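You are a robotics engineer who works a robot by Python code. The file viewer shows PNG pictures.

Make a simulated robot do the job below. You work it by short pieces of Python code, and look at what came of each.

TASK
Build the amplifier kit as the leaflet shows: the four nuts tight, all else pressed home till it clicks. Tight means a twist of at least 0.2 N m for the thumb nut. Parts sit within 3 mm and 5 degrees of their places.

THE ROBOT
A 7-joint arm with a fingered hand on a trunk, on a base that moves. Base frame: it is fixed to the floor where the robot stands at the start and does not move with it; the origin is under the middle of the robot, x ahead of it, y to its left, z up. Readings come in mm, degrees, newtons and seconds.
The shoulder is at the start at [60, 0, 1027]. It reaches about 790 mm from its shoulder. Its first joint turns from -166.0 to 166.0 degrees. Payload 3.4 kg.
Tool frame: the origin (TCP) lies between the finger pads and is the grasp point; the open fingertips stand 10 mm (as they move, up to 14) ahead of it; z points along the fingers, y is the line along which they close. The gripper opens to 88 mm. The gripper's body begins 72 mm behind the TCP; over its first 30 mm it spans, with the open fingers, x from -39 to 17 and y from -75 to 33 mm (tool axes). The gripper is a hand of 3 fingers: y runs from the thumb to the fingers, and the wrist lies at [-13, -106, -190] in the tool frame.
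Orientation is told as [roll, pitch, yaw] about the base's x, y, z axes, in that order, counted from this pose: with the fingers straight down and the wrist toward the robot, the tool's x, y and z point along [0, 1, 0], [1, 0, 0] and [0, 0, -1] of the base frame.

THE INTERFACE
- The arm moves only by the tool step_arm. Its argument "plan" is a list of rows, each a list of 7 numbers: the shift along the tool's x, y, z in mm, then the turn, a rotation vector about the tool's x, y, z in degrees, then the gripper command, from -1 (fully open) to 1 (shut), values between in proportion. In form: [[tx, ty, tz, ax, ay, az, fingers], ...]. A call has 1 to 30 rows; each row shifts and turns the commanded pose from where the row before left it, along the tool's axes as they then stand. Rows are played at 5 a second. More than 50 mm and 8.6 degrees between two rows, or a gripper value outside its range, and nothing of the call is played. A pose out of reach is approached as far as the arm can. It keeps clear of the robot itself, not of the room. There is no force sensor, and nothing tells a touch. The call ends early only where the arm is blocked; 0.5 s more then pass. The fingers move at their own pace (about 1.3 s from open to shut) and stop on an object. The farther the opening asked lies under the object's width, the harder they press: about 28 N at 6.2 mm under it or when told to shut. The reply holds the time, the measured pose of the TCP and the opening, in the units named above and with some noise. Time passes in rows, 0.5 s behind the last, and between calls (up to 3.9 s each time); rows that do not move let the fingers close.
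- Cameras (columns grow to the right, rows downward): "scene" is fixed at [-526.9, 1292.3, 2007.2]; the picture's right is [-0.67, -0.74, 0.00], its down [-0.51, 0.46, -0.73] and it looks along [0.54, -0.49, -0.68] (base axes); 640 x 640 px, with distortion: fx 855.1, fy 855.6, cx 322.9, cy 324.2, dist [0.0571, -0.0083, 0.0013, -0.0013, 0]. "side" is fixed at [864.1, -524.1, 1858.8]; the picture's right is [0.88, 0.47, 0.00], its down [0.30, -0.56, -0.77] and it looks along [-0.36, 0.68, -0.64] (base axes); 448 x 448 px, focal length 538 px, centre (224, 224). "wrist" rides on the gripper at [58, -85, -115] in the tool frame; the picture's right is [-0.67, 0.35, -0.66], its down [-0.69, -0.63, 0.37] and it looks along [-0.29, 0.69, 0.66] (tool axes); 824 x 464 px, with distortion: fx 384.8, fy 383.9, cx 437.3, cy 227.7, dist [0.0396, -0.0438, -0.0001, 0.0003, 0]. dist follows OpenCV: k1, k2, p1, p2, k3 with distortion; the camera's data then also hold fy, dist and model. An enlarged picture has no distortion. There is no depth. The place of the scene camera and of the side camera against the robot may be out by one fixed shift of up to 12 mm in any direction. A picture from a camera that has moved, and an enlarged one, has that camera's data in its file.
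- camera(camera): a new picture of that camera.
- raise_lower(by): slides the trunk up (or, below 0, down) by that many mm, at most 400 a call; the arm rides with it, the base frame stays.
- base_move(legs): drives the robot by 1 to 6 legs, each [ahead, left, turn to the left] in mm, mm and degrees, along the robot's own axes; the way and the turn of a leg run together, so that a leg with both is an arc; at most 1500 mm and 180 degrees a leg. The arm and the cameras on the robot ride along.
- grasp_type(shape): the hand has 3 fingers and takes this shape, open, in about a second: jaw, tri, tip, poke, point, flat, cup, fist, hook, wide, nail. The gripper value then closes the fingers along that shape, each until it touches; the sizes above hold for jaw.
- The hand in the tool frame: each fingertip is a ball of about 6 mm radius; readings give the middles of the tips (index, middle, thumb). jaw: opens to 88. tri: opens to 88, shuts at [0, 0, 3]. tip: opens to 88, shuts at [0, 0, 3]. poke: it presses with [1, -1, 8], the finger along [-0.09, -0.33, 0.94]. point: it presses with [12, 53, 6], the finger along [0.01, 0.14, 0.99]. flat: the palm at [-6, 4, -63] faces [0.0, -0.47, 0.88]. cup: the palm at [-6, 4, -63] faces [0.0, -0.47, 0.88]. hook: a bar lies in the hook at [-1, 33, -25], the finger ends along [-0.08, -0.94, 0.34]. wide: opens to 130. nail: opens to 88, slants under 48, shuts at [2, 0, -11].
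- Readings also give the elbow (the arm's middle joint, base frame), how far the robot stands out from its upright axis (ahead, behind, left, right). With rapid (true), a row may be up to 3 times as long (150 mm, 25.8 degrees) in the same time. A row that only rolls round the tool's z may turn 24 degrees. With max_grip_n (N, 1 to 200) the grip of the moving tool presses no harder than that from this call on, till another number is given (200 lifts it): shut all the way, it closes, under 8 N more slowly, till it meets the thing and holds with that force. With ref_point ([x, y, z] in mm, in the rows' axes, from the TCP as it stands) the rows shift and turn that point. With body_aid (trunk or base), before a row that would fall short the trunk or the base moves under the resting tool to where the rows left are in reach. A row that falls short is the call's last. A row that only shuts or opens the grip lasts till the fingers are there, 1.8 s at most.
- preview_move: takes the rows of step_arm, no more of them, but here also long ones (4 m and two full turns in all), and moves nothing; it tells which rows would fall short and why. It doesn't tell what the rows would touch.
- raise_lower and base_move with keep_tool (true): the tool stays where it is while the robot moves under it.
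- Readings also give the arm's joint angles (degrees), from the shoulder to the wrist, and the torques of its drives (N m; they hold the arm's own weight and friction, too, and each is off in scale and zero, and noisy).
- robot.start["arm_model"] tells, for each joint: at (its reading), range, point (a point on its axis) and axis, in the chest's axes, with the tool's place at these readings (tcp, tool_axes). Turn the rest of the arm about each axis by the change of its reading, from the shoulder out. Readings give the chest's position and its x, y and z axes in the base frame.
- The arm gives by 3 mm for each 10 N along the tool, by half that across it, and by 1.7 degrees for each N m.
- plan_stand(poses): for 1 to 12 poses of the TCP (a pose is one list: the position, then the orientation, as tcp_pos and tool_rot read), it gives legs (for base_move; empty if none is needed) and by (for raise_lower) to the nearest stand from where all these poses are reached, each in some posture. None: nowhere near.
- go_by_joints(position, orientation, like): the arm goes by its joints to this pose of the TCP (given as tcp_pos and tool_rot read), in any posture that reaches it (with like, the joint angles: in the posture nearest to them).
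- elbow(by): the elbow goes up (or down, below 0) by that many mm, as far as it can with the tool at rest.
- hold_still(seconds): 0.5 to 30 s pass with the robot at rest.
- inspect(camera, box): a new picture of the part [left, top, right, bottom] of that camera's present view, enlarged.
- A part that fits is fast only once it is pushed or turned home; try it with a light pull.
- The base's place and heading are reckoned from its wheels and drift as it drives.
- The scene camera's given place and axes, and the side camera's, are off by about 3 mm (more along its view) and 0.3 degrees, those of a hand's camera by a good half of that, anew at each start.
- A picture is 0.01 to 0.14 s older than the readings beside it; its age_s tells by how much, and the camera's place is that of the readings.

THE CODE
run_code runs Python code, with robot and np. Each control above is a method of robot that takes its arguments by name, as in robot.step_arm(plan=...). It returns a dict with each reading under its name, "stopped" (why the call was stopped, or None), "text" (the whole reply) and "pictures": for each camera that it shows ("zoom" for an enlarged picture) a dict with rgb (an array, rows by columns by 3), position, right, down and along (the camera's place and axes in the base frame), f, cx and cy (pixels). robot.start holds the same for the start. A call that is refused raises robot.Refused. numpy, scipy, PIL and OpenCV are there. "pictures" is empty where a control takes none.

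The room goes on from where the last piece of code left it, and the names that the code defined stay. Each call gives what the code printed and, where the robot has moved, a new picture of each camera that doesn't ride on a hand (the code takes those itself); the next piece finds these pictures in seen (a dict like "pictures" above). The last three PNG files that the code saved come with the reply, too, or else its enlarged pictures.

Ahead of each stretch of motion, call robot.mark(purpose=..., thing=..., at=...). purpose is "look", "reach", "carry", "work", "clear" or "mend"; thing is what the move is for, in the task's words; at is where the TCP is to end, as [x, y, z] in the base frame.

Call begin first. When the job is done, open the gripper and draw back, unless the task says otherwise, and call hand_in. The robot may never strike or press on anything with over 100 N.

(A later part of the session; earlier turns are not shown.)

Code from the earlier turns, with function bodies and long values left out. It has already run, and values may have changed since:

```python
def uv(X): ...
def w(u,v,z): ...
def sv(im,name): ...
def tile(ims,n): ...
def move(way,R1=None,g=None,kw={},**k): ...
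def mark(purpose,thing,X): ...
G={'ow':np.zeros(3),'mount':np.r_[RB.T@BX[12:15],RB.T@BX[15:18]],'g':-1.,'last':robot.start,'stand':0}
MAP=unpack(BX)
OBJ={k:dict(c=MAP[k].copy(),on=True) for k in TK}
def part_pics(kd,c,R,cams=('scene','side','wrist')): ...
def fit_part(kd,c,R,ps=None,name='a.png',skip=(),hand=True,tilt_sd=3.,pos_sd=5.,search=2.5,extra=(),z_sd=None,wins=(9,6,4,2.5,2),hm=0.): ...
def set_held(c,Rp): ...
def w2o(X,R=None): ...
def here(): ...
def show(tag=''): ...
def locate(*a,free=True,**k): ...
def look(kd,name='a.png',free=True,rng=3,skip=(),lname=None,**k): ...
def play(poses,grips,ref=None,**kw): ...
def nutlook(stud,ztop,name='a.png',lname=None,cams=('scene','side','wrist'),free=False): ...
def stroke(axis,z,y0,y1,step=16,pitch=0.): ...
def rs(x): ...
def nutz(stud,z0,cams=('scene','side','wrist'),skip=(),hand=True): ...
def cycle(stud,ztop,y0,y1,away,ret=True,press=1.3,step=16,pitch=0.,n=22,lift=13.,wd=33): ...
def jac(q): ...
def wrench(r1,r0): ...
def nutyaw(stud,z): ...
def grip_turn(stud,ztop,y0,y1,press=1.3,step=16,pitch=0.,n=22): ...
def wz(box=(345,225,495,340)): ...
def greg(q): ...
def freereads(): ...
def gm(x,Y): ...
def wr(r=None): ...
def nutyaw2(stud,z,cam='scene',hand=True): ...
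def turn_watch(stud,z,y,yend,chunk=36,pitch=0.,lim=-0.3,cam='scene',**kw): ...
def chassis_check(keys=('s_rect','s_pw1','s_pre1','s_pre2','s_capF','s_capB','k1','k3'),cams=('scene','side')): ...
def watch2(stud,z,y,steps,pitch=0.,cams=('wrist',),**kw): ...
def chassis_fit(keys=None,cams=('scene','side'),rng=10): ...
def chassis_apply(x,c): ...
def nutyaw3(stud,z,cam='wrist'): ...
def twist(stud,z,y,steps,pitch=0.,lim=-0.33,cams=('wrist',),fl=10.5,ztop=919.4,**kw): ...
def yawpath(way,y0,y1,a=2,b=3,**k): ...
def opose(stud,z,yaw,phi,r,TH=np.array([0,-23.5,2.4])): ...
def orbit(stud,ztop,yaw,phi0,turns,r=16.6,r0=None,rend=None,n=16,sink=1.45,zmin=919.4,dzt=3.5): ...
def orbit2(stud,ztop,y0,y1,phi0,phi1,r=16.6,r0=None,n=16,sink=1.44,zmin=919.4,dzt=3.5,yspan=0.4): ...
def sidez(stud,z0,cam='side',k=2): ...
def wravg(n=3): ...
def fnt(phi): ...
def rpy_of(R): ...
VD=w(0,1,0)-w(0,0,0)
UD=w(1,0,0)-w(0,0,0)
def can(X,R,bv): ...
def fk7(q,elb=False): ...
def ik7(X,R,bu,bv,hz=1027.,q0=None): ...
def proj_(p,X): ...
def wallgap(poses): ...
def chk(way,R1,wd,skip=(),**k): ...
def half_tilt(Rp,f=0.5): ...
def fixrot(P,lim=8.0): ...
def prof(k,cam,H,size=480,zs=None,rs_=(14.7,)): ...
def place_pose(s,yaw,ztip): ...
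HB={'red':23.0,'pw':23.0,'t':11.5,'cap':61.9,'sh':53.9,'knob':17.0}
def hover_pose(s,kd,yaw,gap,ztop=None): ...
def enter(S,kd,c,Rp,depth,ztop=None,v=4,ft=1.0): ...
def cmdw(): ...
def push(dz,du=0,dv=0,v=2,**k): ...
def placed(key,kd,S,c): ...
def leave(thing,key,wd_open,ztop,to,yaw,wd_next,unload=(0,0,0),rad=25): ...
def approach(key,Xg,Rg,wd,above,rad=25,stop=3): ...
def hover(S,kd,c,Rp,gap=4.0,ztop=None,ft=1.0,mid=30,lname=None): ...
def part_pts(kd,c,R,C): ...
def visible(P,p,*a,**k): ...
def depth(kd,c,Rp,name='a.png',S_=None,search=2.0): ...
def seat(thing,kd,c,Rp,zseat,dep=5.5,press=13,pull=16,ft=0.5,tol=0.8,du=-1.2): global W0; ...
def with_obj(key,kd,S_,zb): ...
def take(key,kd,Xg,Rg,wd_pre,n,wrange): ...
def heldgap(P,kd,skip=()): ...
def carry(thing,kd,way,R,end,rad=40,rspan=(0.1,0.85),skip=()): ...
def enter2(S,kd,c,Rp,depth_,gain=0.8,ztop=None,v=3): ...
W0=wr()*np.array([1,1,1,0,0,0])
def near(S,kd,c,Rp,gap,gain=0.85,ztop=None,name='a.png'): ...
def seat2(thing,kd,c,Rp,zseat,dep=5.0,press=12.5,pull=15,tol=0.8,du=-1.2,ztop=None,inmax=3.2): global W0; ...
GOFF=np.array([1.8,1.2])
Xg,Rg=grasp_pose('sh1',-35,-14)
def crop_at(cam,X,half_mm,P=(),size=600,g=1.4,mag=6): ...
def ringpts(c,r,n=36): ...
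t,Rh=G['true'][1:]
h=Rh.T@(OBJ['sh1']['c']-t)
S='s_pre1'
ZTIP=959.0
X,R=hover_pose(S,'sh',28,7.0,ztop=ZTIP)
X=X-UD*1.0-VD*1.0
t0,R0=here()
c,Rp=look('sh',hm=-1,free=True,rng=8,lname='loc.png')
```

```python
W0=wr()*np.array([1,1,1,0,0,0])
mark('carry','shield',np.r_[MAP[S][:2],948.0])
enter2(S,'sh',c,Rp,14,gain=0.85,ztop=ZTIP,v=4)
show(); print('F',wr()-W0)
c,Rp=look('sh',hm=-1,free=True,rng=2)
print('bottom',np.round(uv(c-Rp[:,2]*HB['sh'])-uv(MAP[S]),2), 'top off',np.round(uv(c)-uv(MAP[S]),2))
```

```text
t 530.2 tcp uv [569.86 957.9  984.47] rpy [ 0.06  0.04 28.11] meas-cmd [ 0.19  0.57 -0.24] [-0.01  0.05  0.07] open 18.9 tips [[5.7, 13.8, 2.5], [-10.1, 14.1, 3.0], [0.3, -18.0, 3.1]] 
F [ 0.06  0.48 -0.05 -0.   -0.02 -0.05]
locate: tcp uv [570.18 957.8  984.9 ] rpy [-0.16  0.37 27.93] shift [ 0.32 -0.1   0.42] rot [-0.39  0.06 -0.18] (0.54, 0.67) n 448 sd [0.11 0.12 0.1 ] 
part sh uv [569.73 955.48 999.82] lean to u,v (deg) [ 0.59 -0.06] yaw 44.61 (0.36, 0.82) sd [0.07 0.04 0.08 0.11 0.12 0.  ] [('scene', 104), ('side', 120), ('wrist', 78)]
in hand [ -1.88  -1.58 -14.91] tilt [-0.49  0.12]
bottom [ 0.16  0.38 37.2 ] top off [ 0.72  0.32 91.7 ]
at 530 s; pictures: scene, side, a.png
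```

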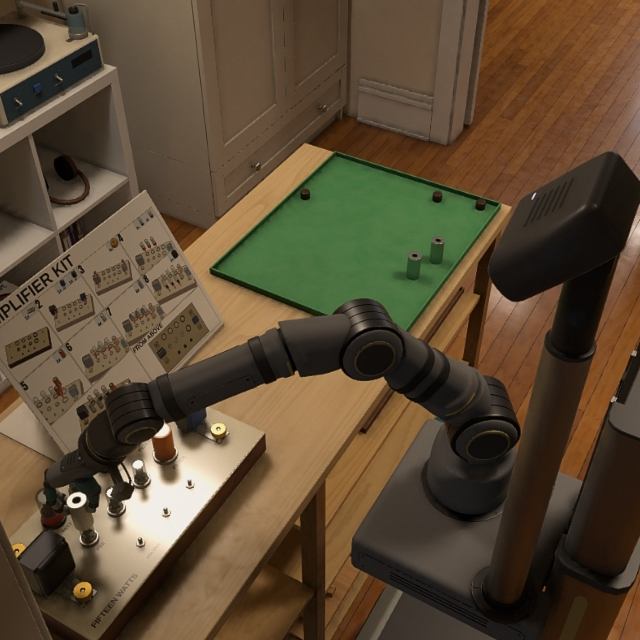

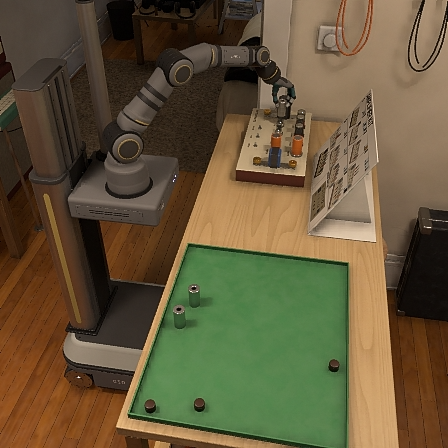

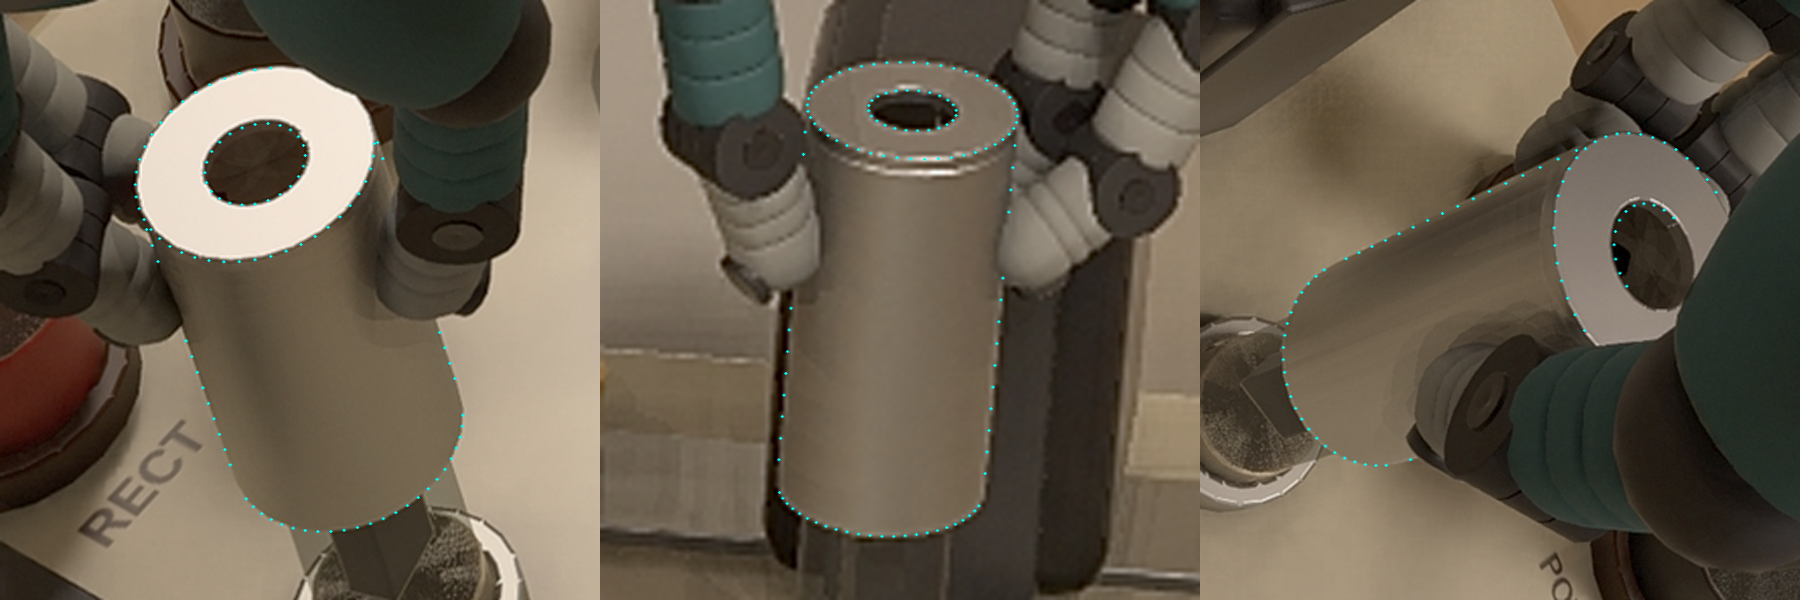

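```python
def slide_to(S,kd,c,Rp,zb,gain=0.8,v=6):
    bot=c-Rp[:,2]*HB[kd]
    d=np.r_[(MAP[S]-bot)[:2]*gain,zb-bot[2]]
    Xc,Rc=cmdw(); n=max(2,int(np.ceil(abs(d[2])/v)))
    s=np.linspace(0,1,n+1)[1:]; s=1-(1-s)**1.3
    play([w2o(Xc+np.r_[d[:2]*min(1,2*x),d[2]*x],Rc) for x in s],[G['g']]*n)
mark('carry','shield',np.r_[MAP[S][:2],948.0])
slide_to(S,'sh',c,Rp,MAP[S][2]+1.0,gain=0.7)
show(); print('F',wr()-W0)
c,Rp=look('sh',hm=-1,free=True,rng=2)
print('bottom',np.round(uv(c-Rp[:,2]*HB['sh'])-uv(MAP[S]),2), 'top off',np.round(uv(c)-uv(MAP[S]),2))
```

```text
t 532.2 tcp uv [569.99 957.6  950.63] rpy [ 0.09 -0.01 28.08] meas-cmd [-0.08  0.06  1.93] [0.04 0.02 0.03] open 19.0 tips [[5.7, 13.8, 2.5], [-9.2, 12.5, 2.8], [0.3, -18.0, 3.1]] 
F [-0.43  0.06 -1.69 -0.01 -0.01 -0.05]
locate: tcp uv [569.74 957.68 949.13] rpy [ 0.04  0.34 27.96] shift [-0.25  0.08 -1.5 ] rot [-0.28  0.21 -0.12] (0.53, 0.63) n 313 sd [0.07 0.05 0.09] 
part sh uv [569.11 955.52 964.47] lean to u,v (deg) [ 0.65 -0.03] yaw 44.64 (0.39, 0.86) sd [0.07 0.04 0.09 0.11 0.11 0.  ] [('scene', 101), ('side', 102), ('wrist', 78)]
in hand [ -1.6   -1.65 -15.33] tilt [-0.29  0.22]
bottom [-0.52  0.38  1.85] top off [ 0.1   0.35 56.34]
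at 532 s; pictures: scene, side, a.png
```

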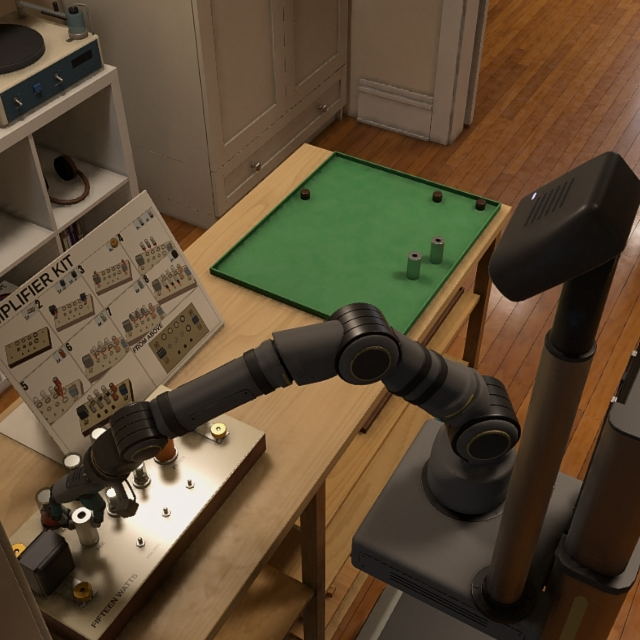

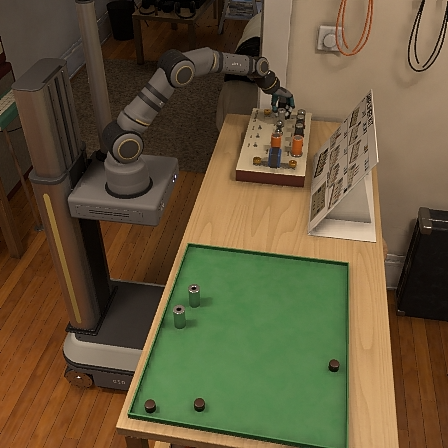

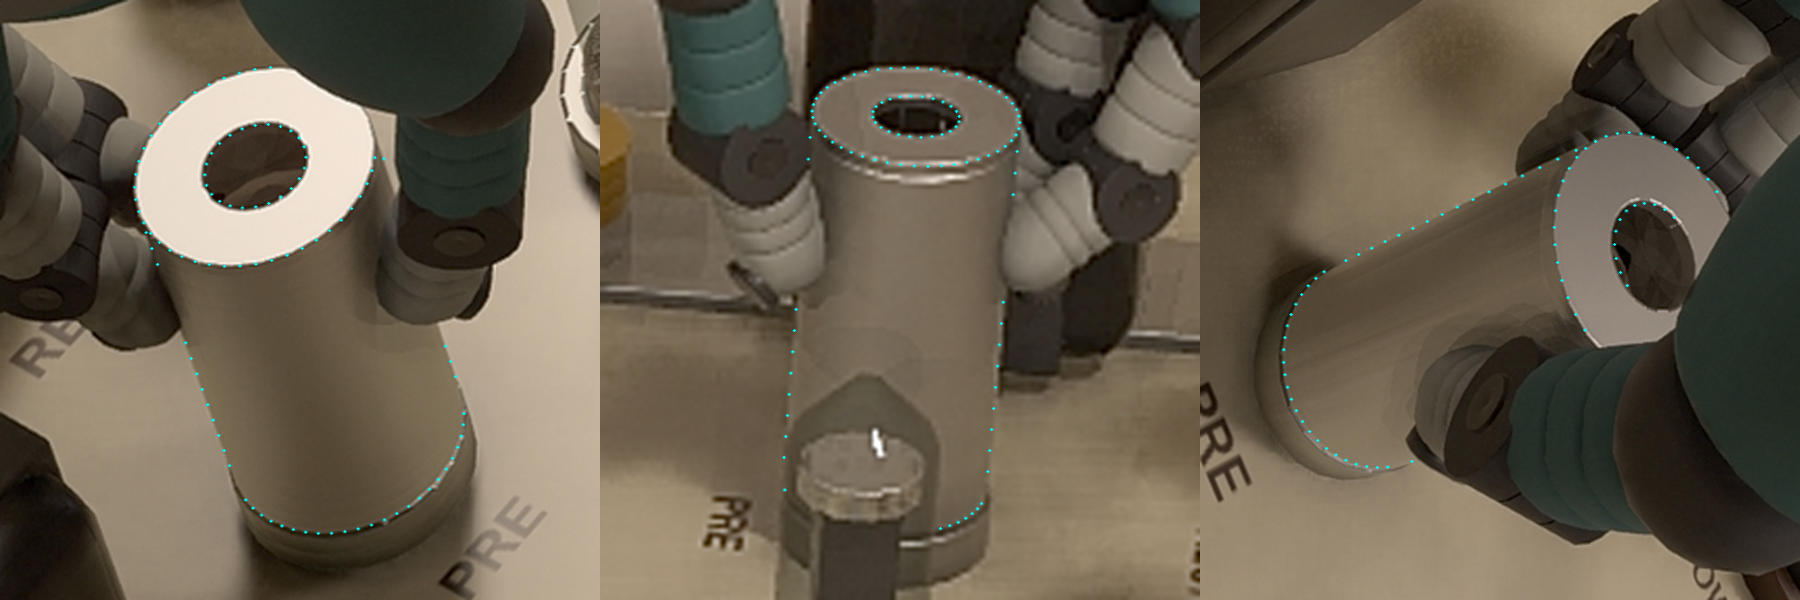

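```python
OBJ['t1']['on']=False
mark('work','shield',here()[0]-[0,0,2])
push(-11.5,du=-1.0,v=3); show()
c,Rp=depth('sh',np.r_[MAP[S][:2],MAP[S][2]+0.3+HB['sh']],Rp,name='b.png',search=2.5)
print(MAP[S][2])
```

```text
t 533.2 tcp uv [569.59 956.83 945.78] rpy [ 0.17 -0.55 28.19] meas-cmd [ 0.86 -0.84  8.15] [ 0.48 -0.29  0.14] open 18.9 tips [[5.7, 13.8, 2.5], [-9.7, 14.1, 3.2], [-0.1, -18.1, 2.1]] 
bottom 909.07 off [-0.1  0. ] lean [ 0.1 -0.2] in hand [ -1.4  -1.3 -16.8] cmd-true [-0.8  0.5 -9.2] F [ -3.   -1.7 -14.3] open 18.9 (0.32, 0.84)
908.1272401060637
at 533 s; pictures: scene, side, b.png
```

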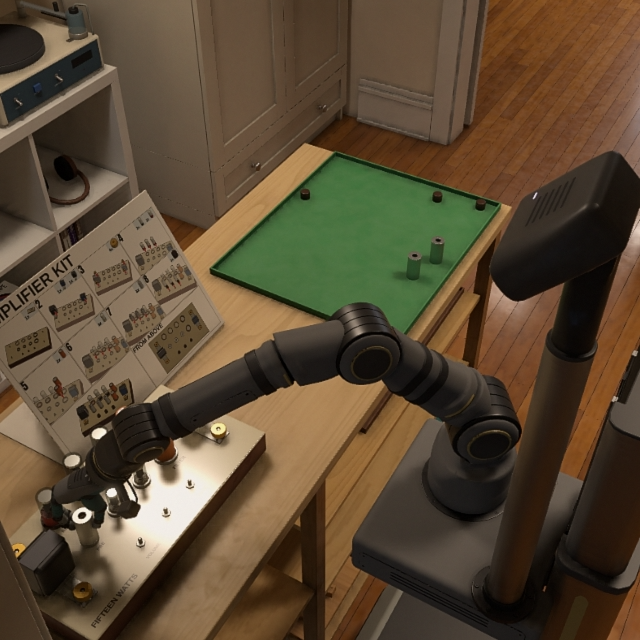

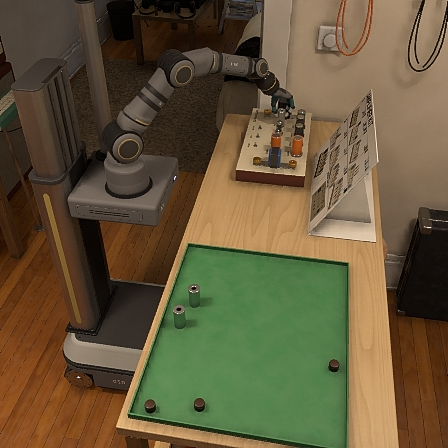

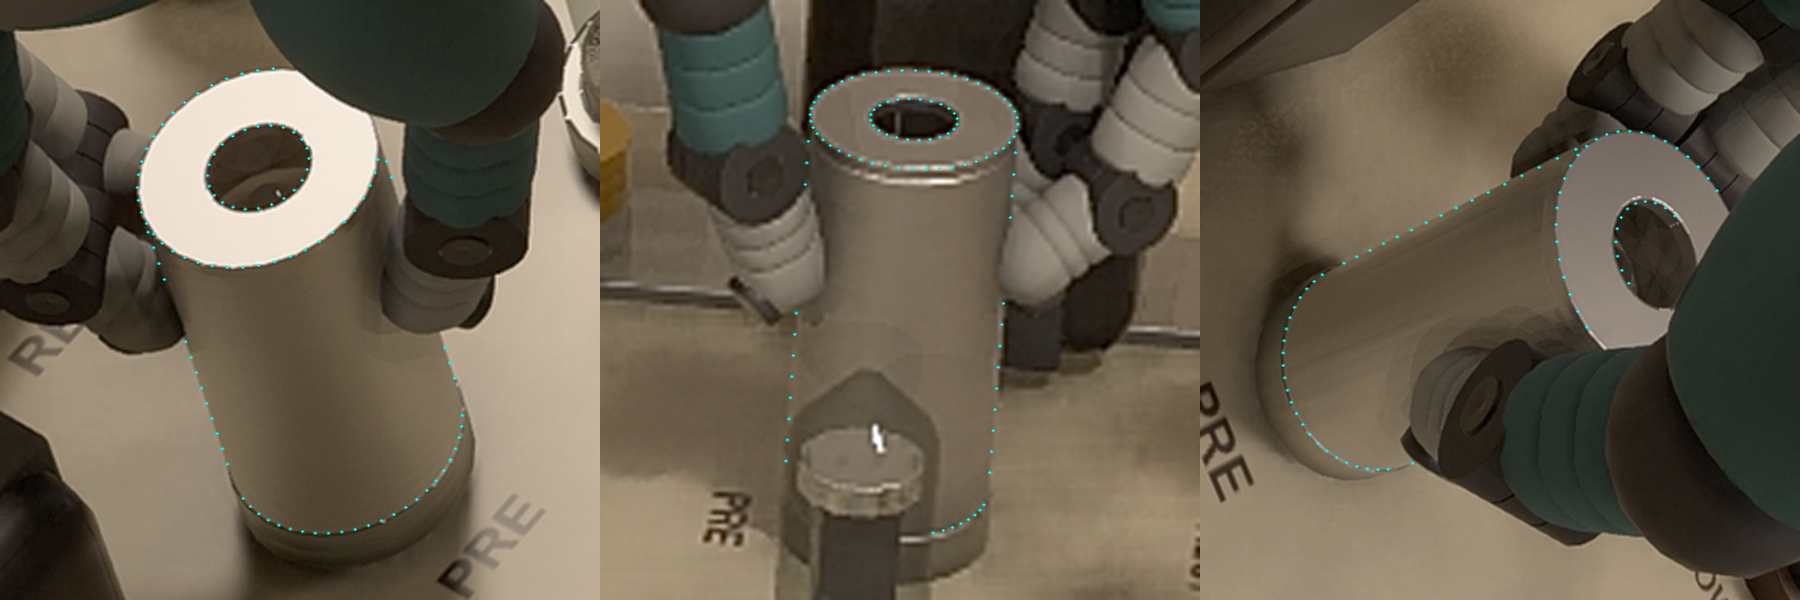

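```python
push(15,du=0.7,v=5); show()
c,Rp=depth('sh',c,Rp,name='c.png',search=3)
```

```text
t 534.4 tcp uv [570.79 956.97 950.53] rpy [ 0.16  0.02 28.09] meas-cmd [ 1.35 -0.69 -2.11] [0.06 0.09 0.03] open 18.5 tips [[5.7, 13.8, 2.5], [-8.7, 13.1, 3.1], [-0.1, -18.1, 2.1]] 
bottom 909.08 off [-0.   0.1] lean [ 0.1 -0.2] in hand [ -1.5  -1.8 -14.7] cmd-true [-0.4  0.4  3.8] F [-0.2 -0.1 -0. ] open 18.5 (0.32, 0.84)
at 534 s; pictures: scene, side, c.png
```

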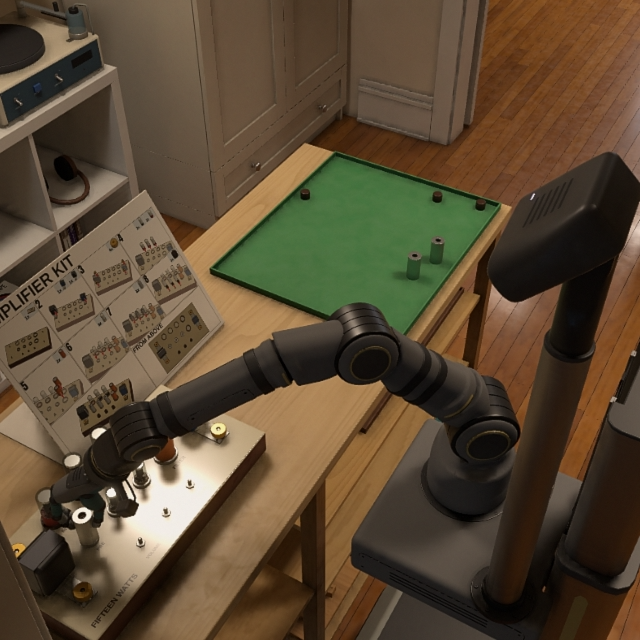

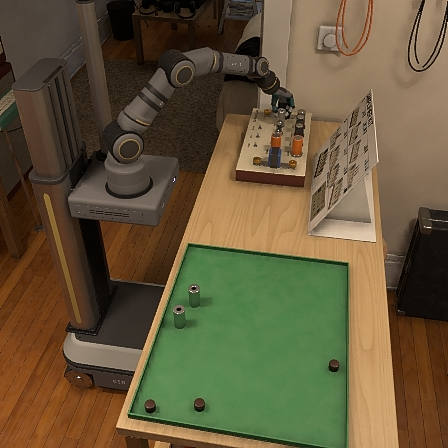

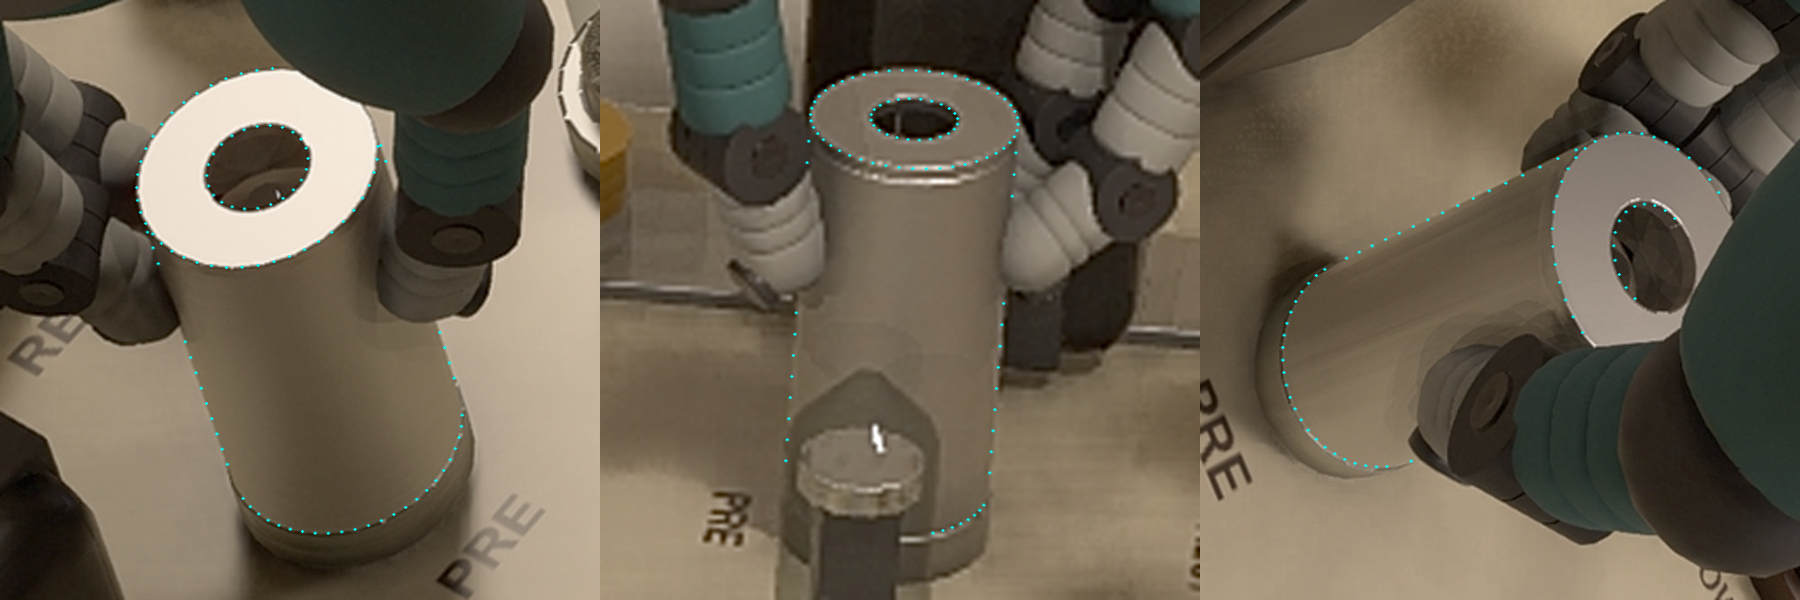

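```python
push(4,v=2); show()
c,Rp=depth('sh',c,Rp,name='c.png',search=3)
```

```text
t 535.3 tcp uv [569.63 957.28 954.84] rpy [ 0.16  0.1  28.12] meas-cmd [ 0.19 -0.39 -1.79] [0.   0.14 0.07] open 19.5 tips [[5.7, 13.8, 2.5], [-8.7, 13.1, 3.1], [-0.1, -19.6, 1.8]] 
bottom 917.02 off [-0.2 -0.1] lean [ 1.4 -0.1] in hand [ -1.6  -1.7 -15.8] cmd-true [-0.   0.5  0.9] F [-0.3 -0.1  0. ] open 19.5 (0.36, 0.87)
at 535 s; pictures: scene, side, c.png
```

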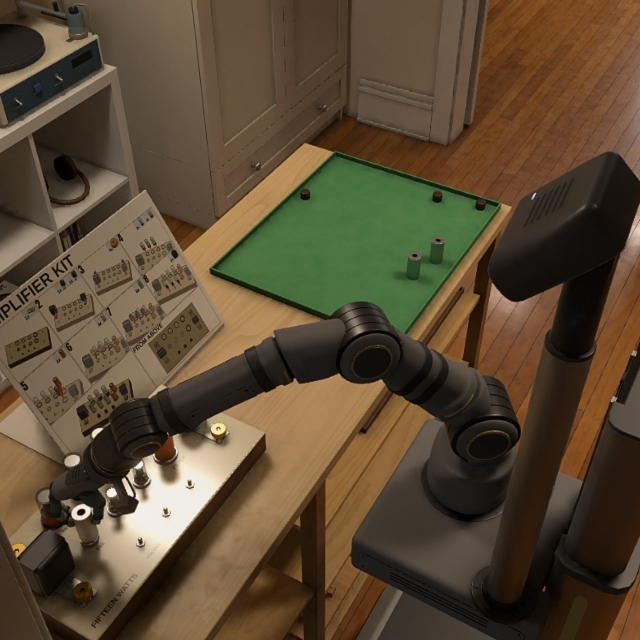

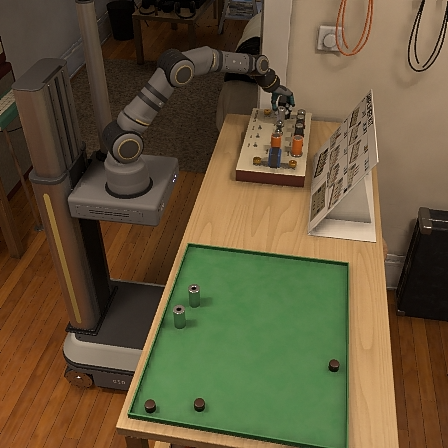

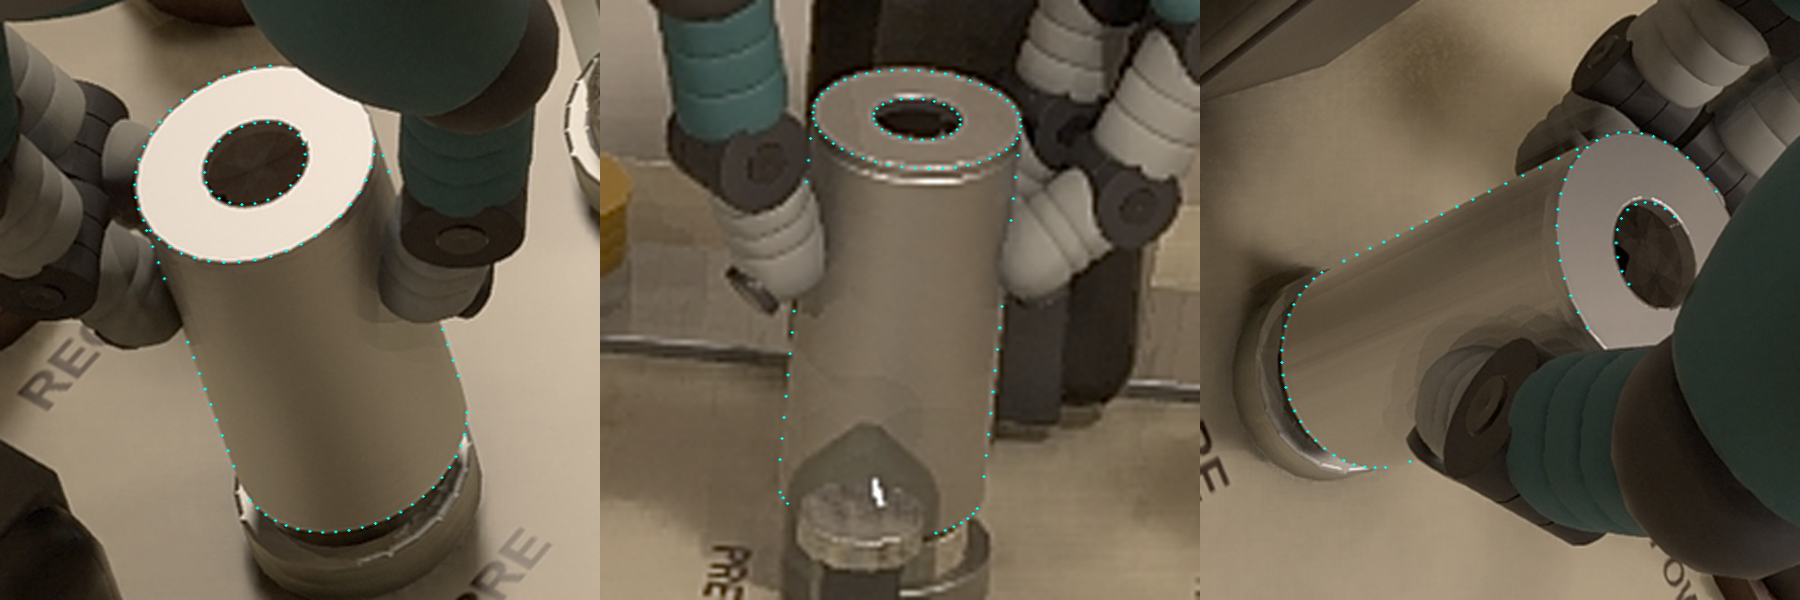

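```python
ims=[]
for cam in ('scene','side','wrist'):
    for s in ('s_pre1','s_pre2'):
        try:
            r_=crop_at(cam,MAP[s]+[0,0,6],22)
            ims.append(r_)
        except Exception as ex: print(cam,s,ex)
print([type(i) for i in ims])
```

```text
[<class 'numpy.ndarray'>, <class 'numpy.ndarray'>, <class 'numpy.ndarray'>, <class 'numpy.ndarray'>, <class 'numpy.ndarray'>, <class 'numpy.ndarray'>]
at 535 s; pictures: 5397_zoom.png, 5399_zoom.png, 5401_zoom.png
```

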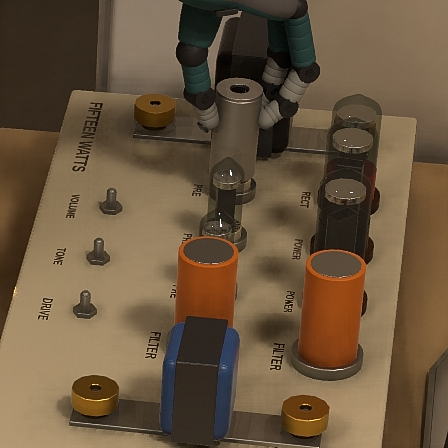

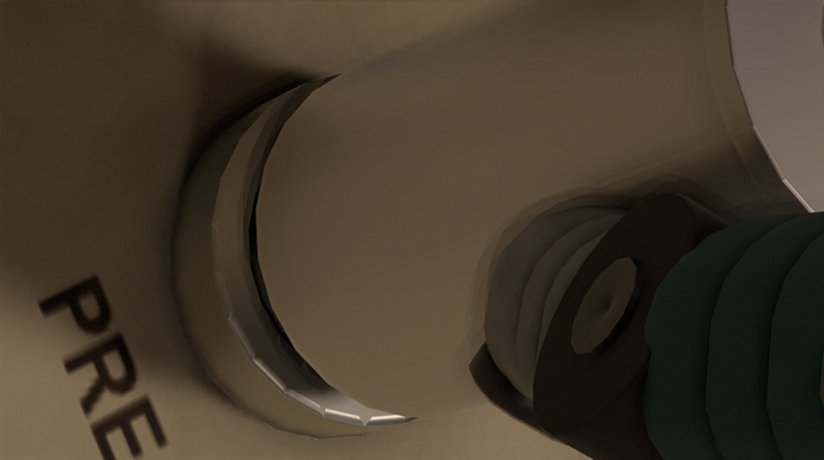

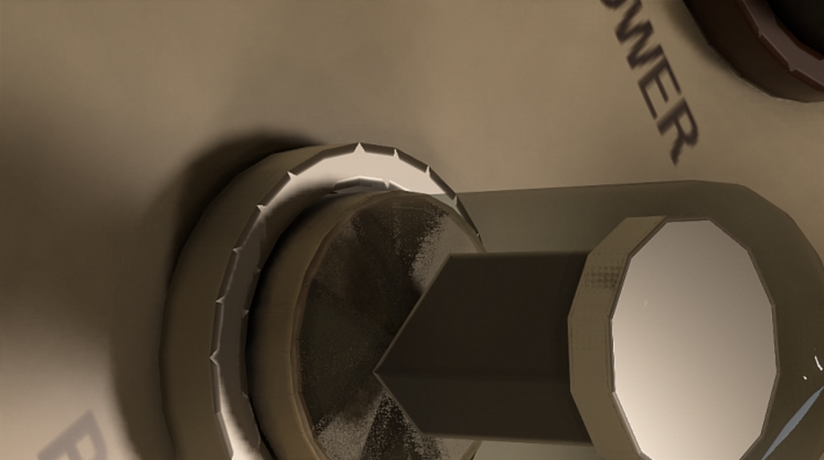

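```python
sv(tile([ims[0],ims[2],ims[4],ims[1],ims[3],ims[5]],3),'a.png')
print(G['last']['joint torques'])
print([k for k in G.keys()])
```

```text
[-0.07, -12.2, 0.15, -4.44, -0.06, -0.38, -0.01]
['ow', 'mount', 'g', 'last', 'stand', 'cmd', 'dz', 'held', 'loc', 'true', 'hs', 'sync', 'fitst', 'cyaw', 'zmin', 'ringmask']
at 535 s; pictures: a.png
```

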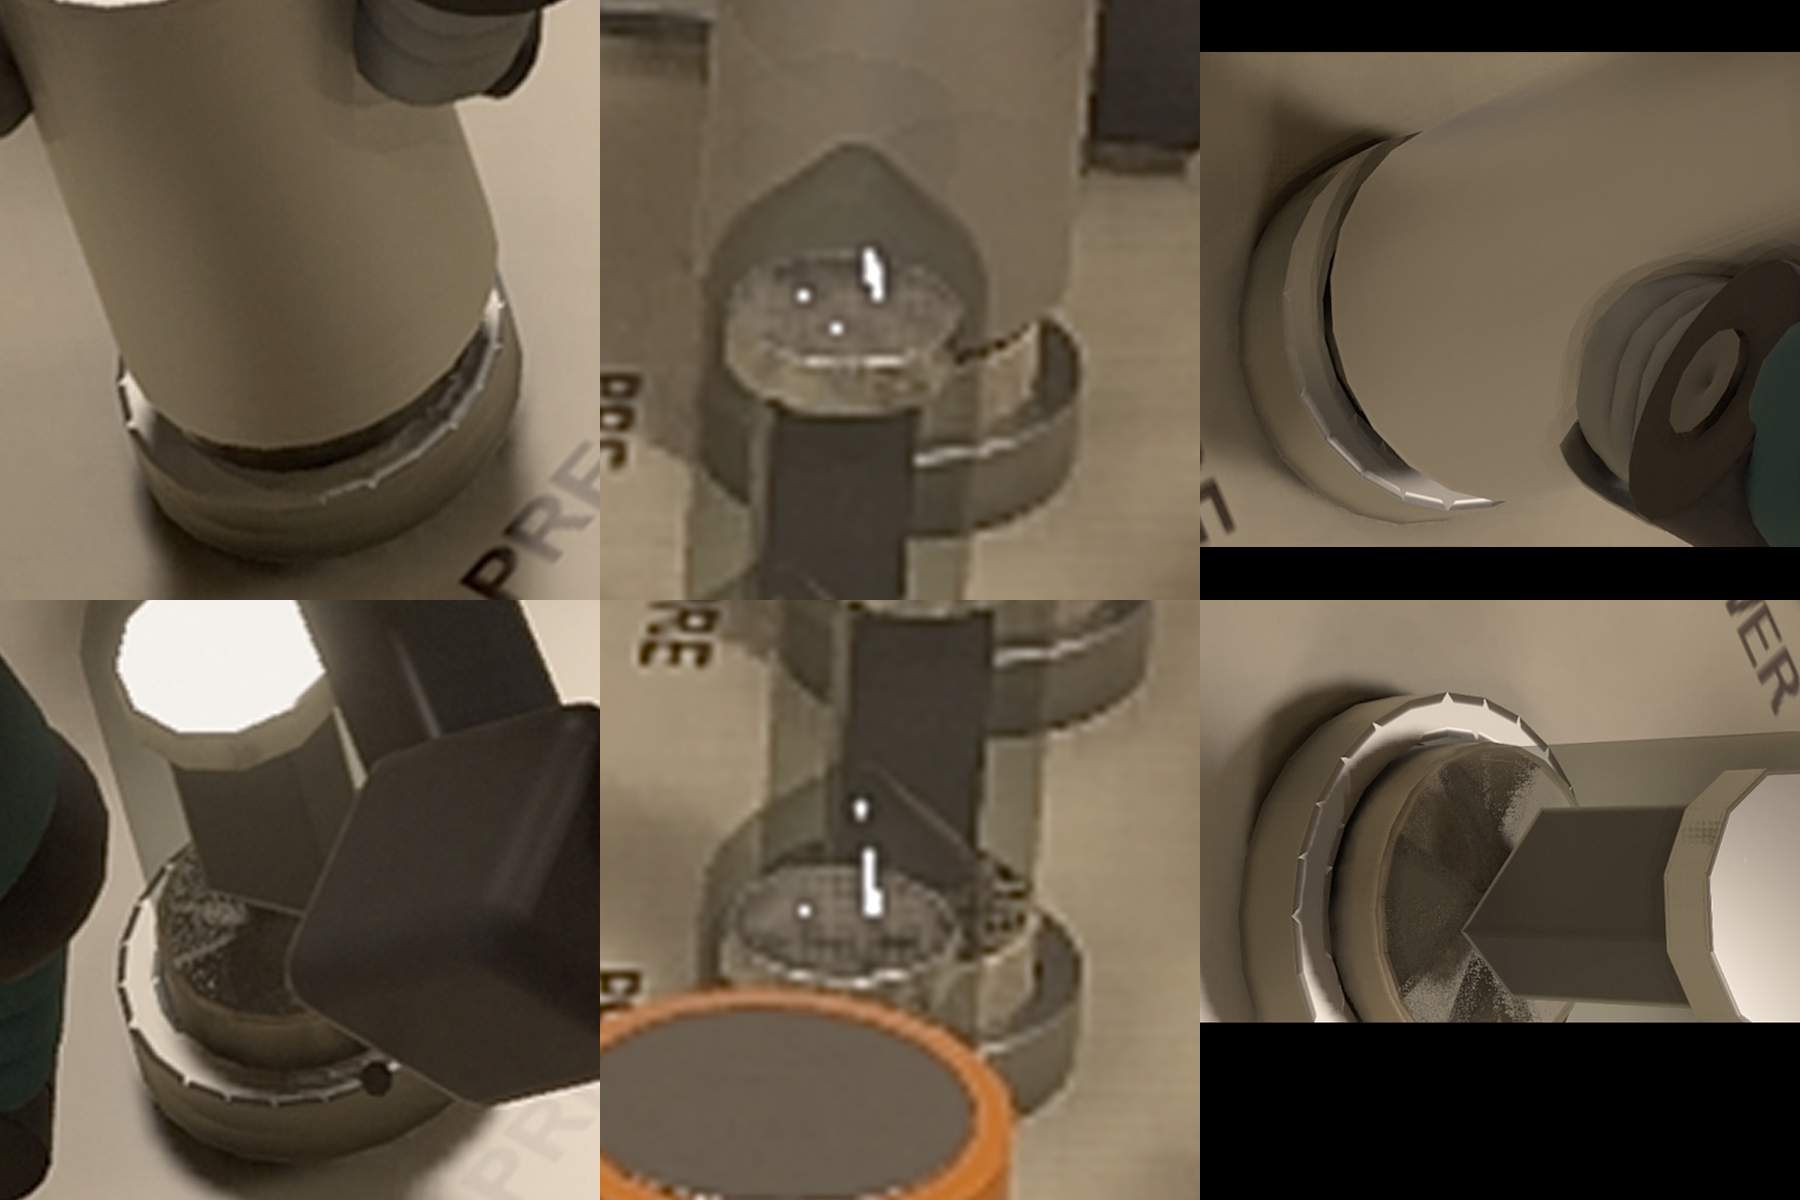

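```python
c,Rp=look('sh',hm=-1,free=True,rng=2)
print('bottom',np.round(uv(c-Rp[:,2]*HB['sh'])-uv(MAP[S]),2), 'top off',np.round(uv(c)-uv(MAP[S]),2))
mark('mend','shield',np.r_[MAP[S][:2],947.0])
slide_to(S,'sh',c,Rp,MAP[S][2]+0.2,gain=0.6,v=3)
show(); print('F',wr()-W0)
c,Rp=depth('sh',np.r_[MAP[S][:2],909.6+HB['sh']],Rp,name='b.png',search=2.5)
print('top-cmd',c[2]-cmdw()[0][2])
```

```text
locate: tcp uv [569.47 957.21 955.78] rpy [-0.01  0.32 27.99] shift [-0.16 -0.07  0.94] rot [-0.28  0.03 -0.13] (0.44, 0.66) n 330 sd [0.08 0.07 0.09] 
part sh uv [568.78 955.1  971.53] lean to u,v (deg) [ 1.4  -0.04] yaw 44.67 (0.38, 0.88) sd [0.08 0.04 0.1  0.11 0.09 0.  ] [('scene', 105), ('side', 106), ('wrist', 78)]
in hand [ -1.54  -1.69 -15.75] tilt [-0.71  0.9 ]
bottom [-1.58 -0.03  8.92] top off [-0.24 -0.07 63.41]
 t 536.3 tcp uv [570.42 956.84 948.27] rpy [ 0.13  0.12 28.11] meas-cmd [ 0.   -0.38  1.22] [-0.04  0.09  0.04] open 19.5 tips [[5.7, 13.8, 2.5], [-8.7, 13.1, 3.1], [-0.1, -19.6, 1.8]] 
F [ 0.29  0.16 -1.49 -0.    0.01 -0.01]
bottom 910.03 off [ 1.3 -0.4] lean [ 1.6 -0.3] in hand [ -1.7  -1.7 -16. ] cmd-true [-0.5  0.3 -1.5] F [ 0.3  0.2 -1.5] open 19.5 (0.35, 0.84)
top-cmd 17.471656672403924
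at 536 s; pictures: scene, side, a.png, b.png
```

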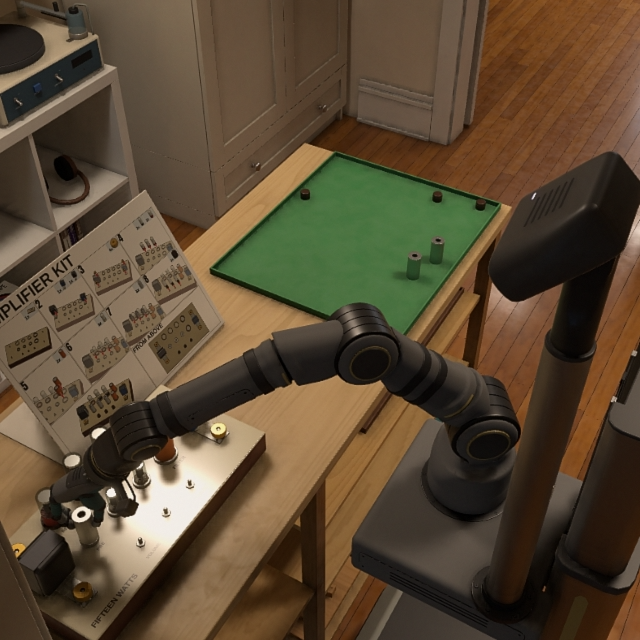

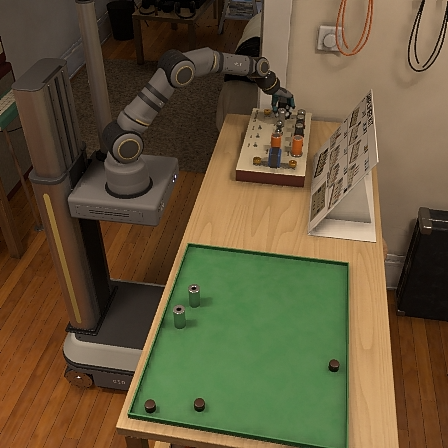

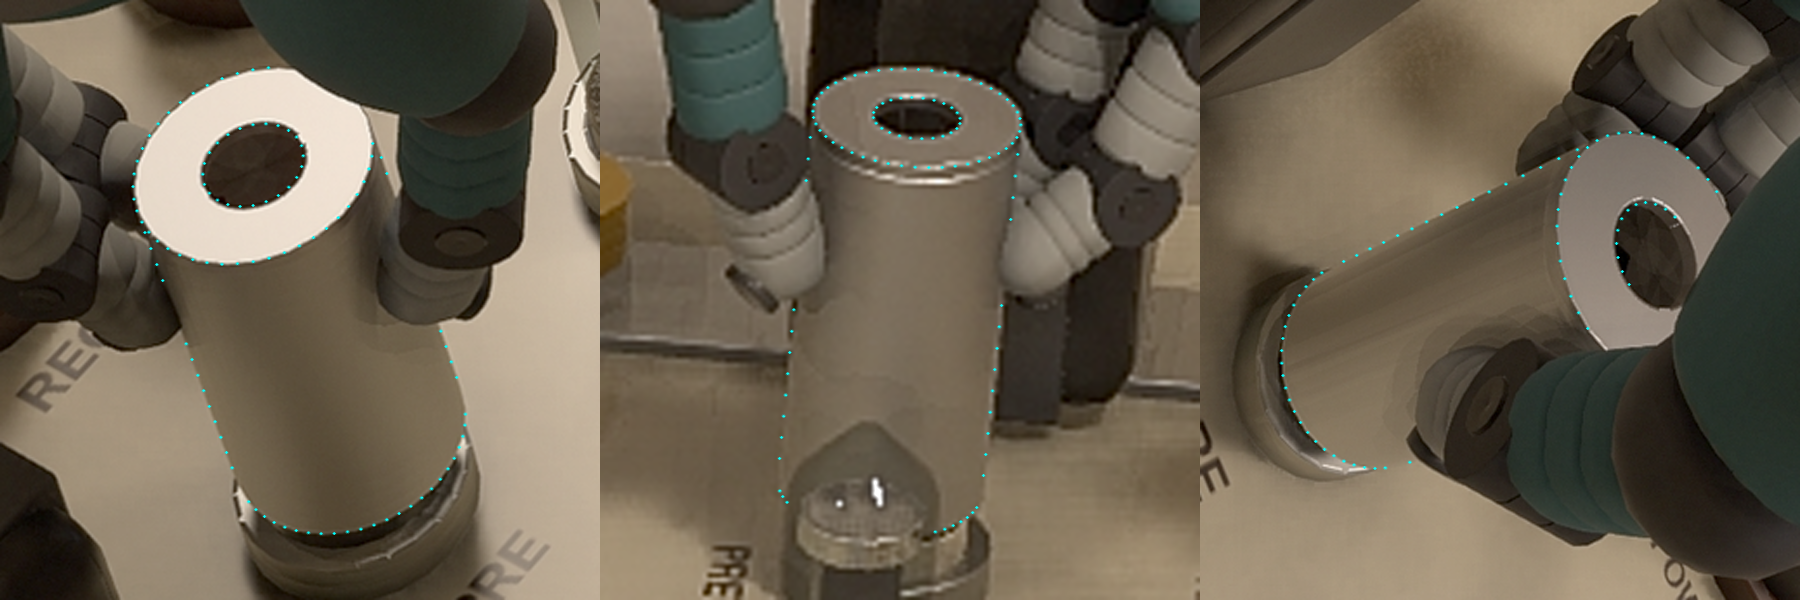

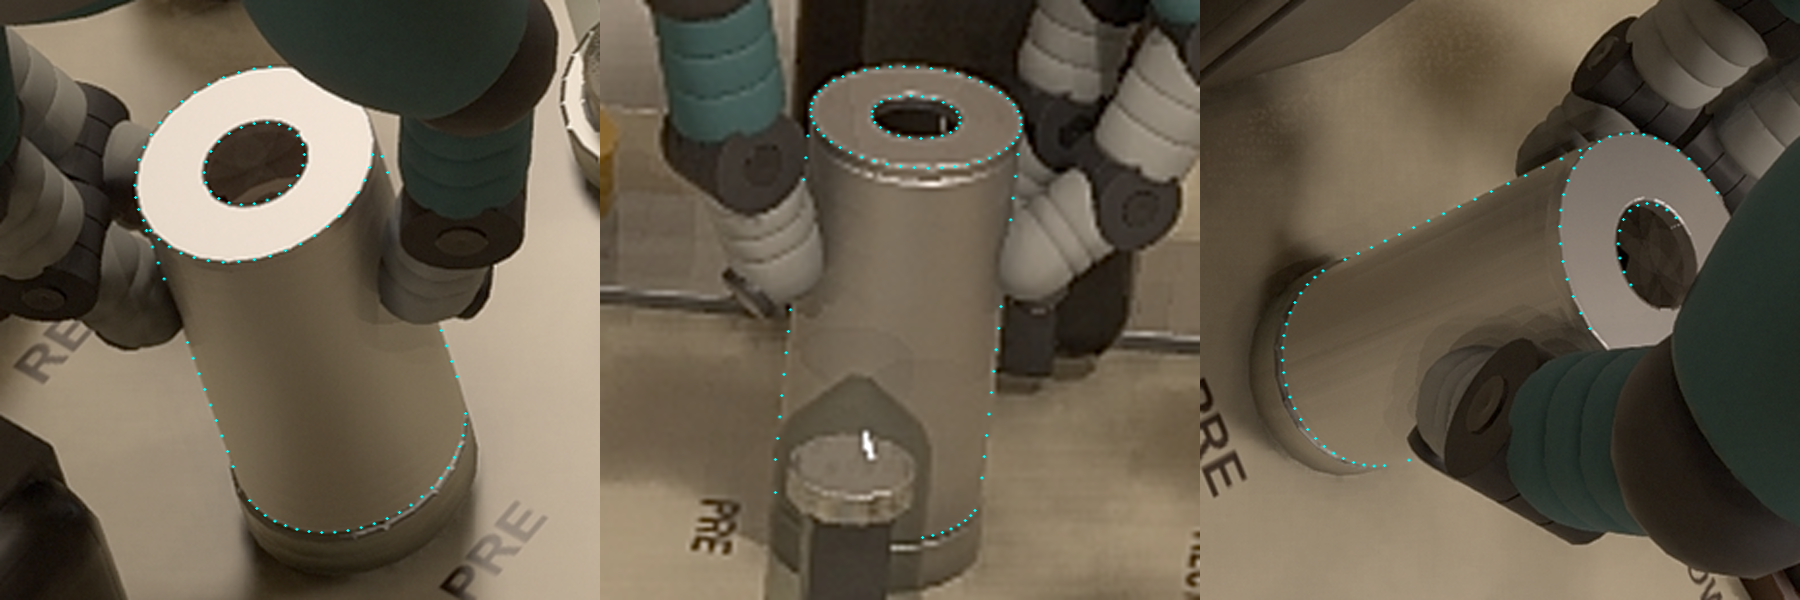

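```python
mark('work','shield',np.r_[MAP[S][:2],946.0])
push(-12.5,du=-1.6,dv=0.3,v=3); show()
print(G['last']['joint torques'], (wr()-W0)[:3])
c,Rp=depth('sh',np.r_[MAP[S][:2],909.1+HB['sh']],np.eye(3),name='b.png',search=2.5)
print('top-cmd',c[2]-cmdw()[0][2])
```

```text
t 537.5 tcp uv [569.99 957.17 945.43] rpy [ 0.23 -0.71 28.13] meas-cmd [ 1.17 -0.35 10.87] [ 0.64 -0.4   0.07] open 19.7 tips [[5.7, 13.8, 2.5], [-8.7, 13.1, 3.1], [0.3, -18.2, 2.4]] 
[-0.5, -1.06, -0.32, 1.62, 0.31, 2.14, -0.14] [ -4.01  -2.92 -14.39]
bottom 909.08 off [-0.   0.1] lean [ 0.2 -0.1] in hand [ -1.1  -1.6 -17.8] cmd-true [ -1.2   0.5 -11.2] F [ -4.   -2.9 -14.4] open 19.7 (0.3, 0.85)
top-cmd 29.030050600035338
at 538 s; pictures: scene, side, b.png
```

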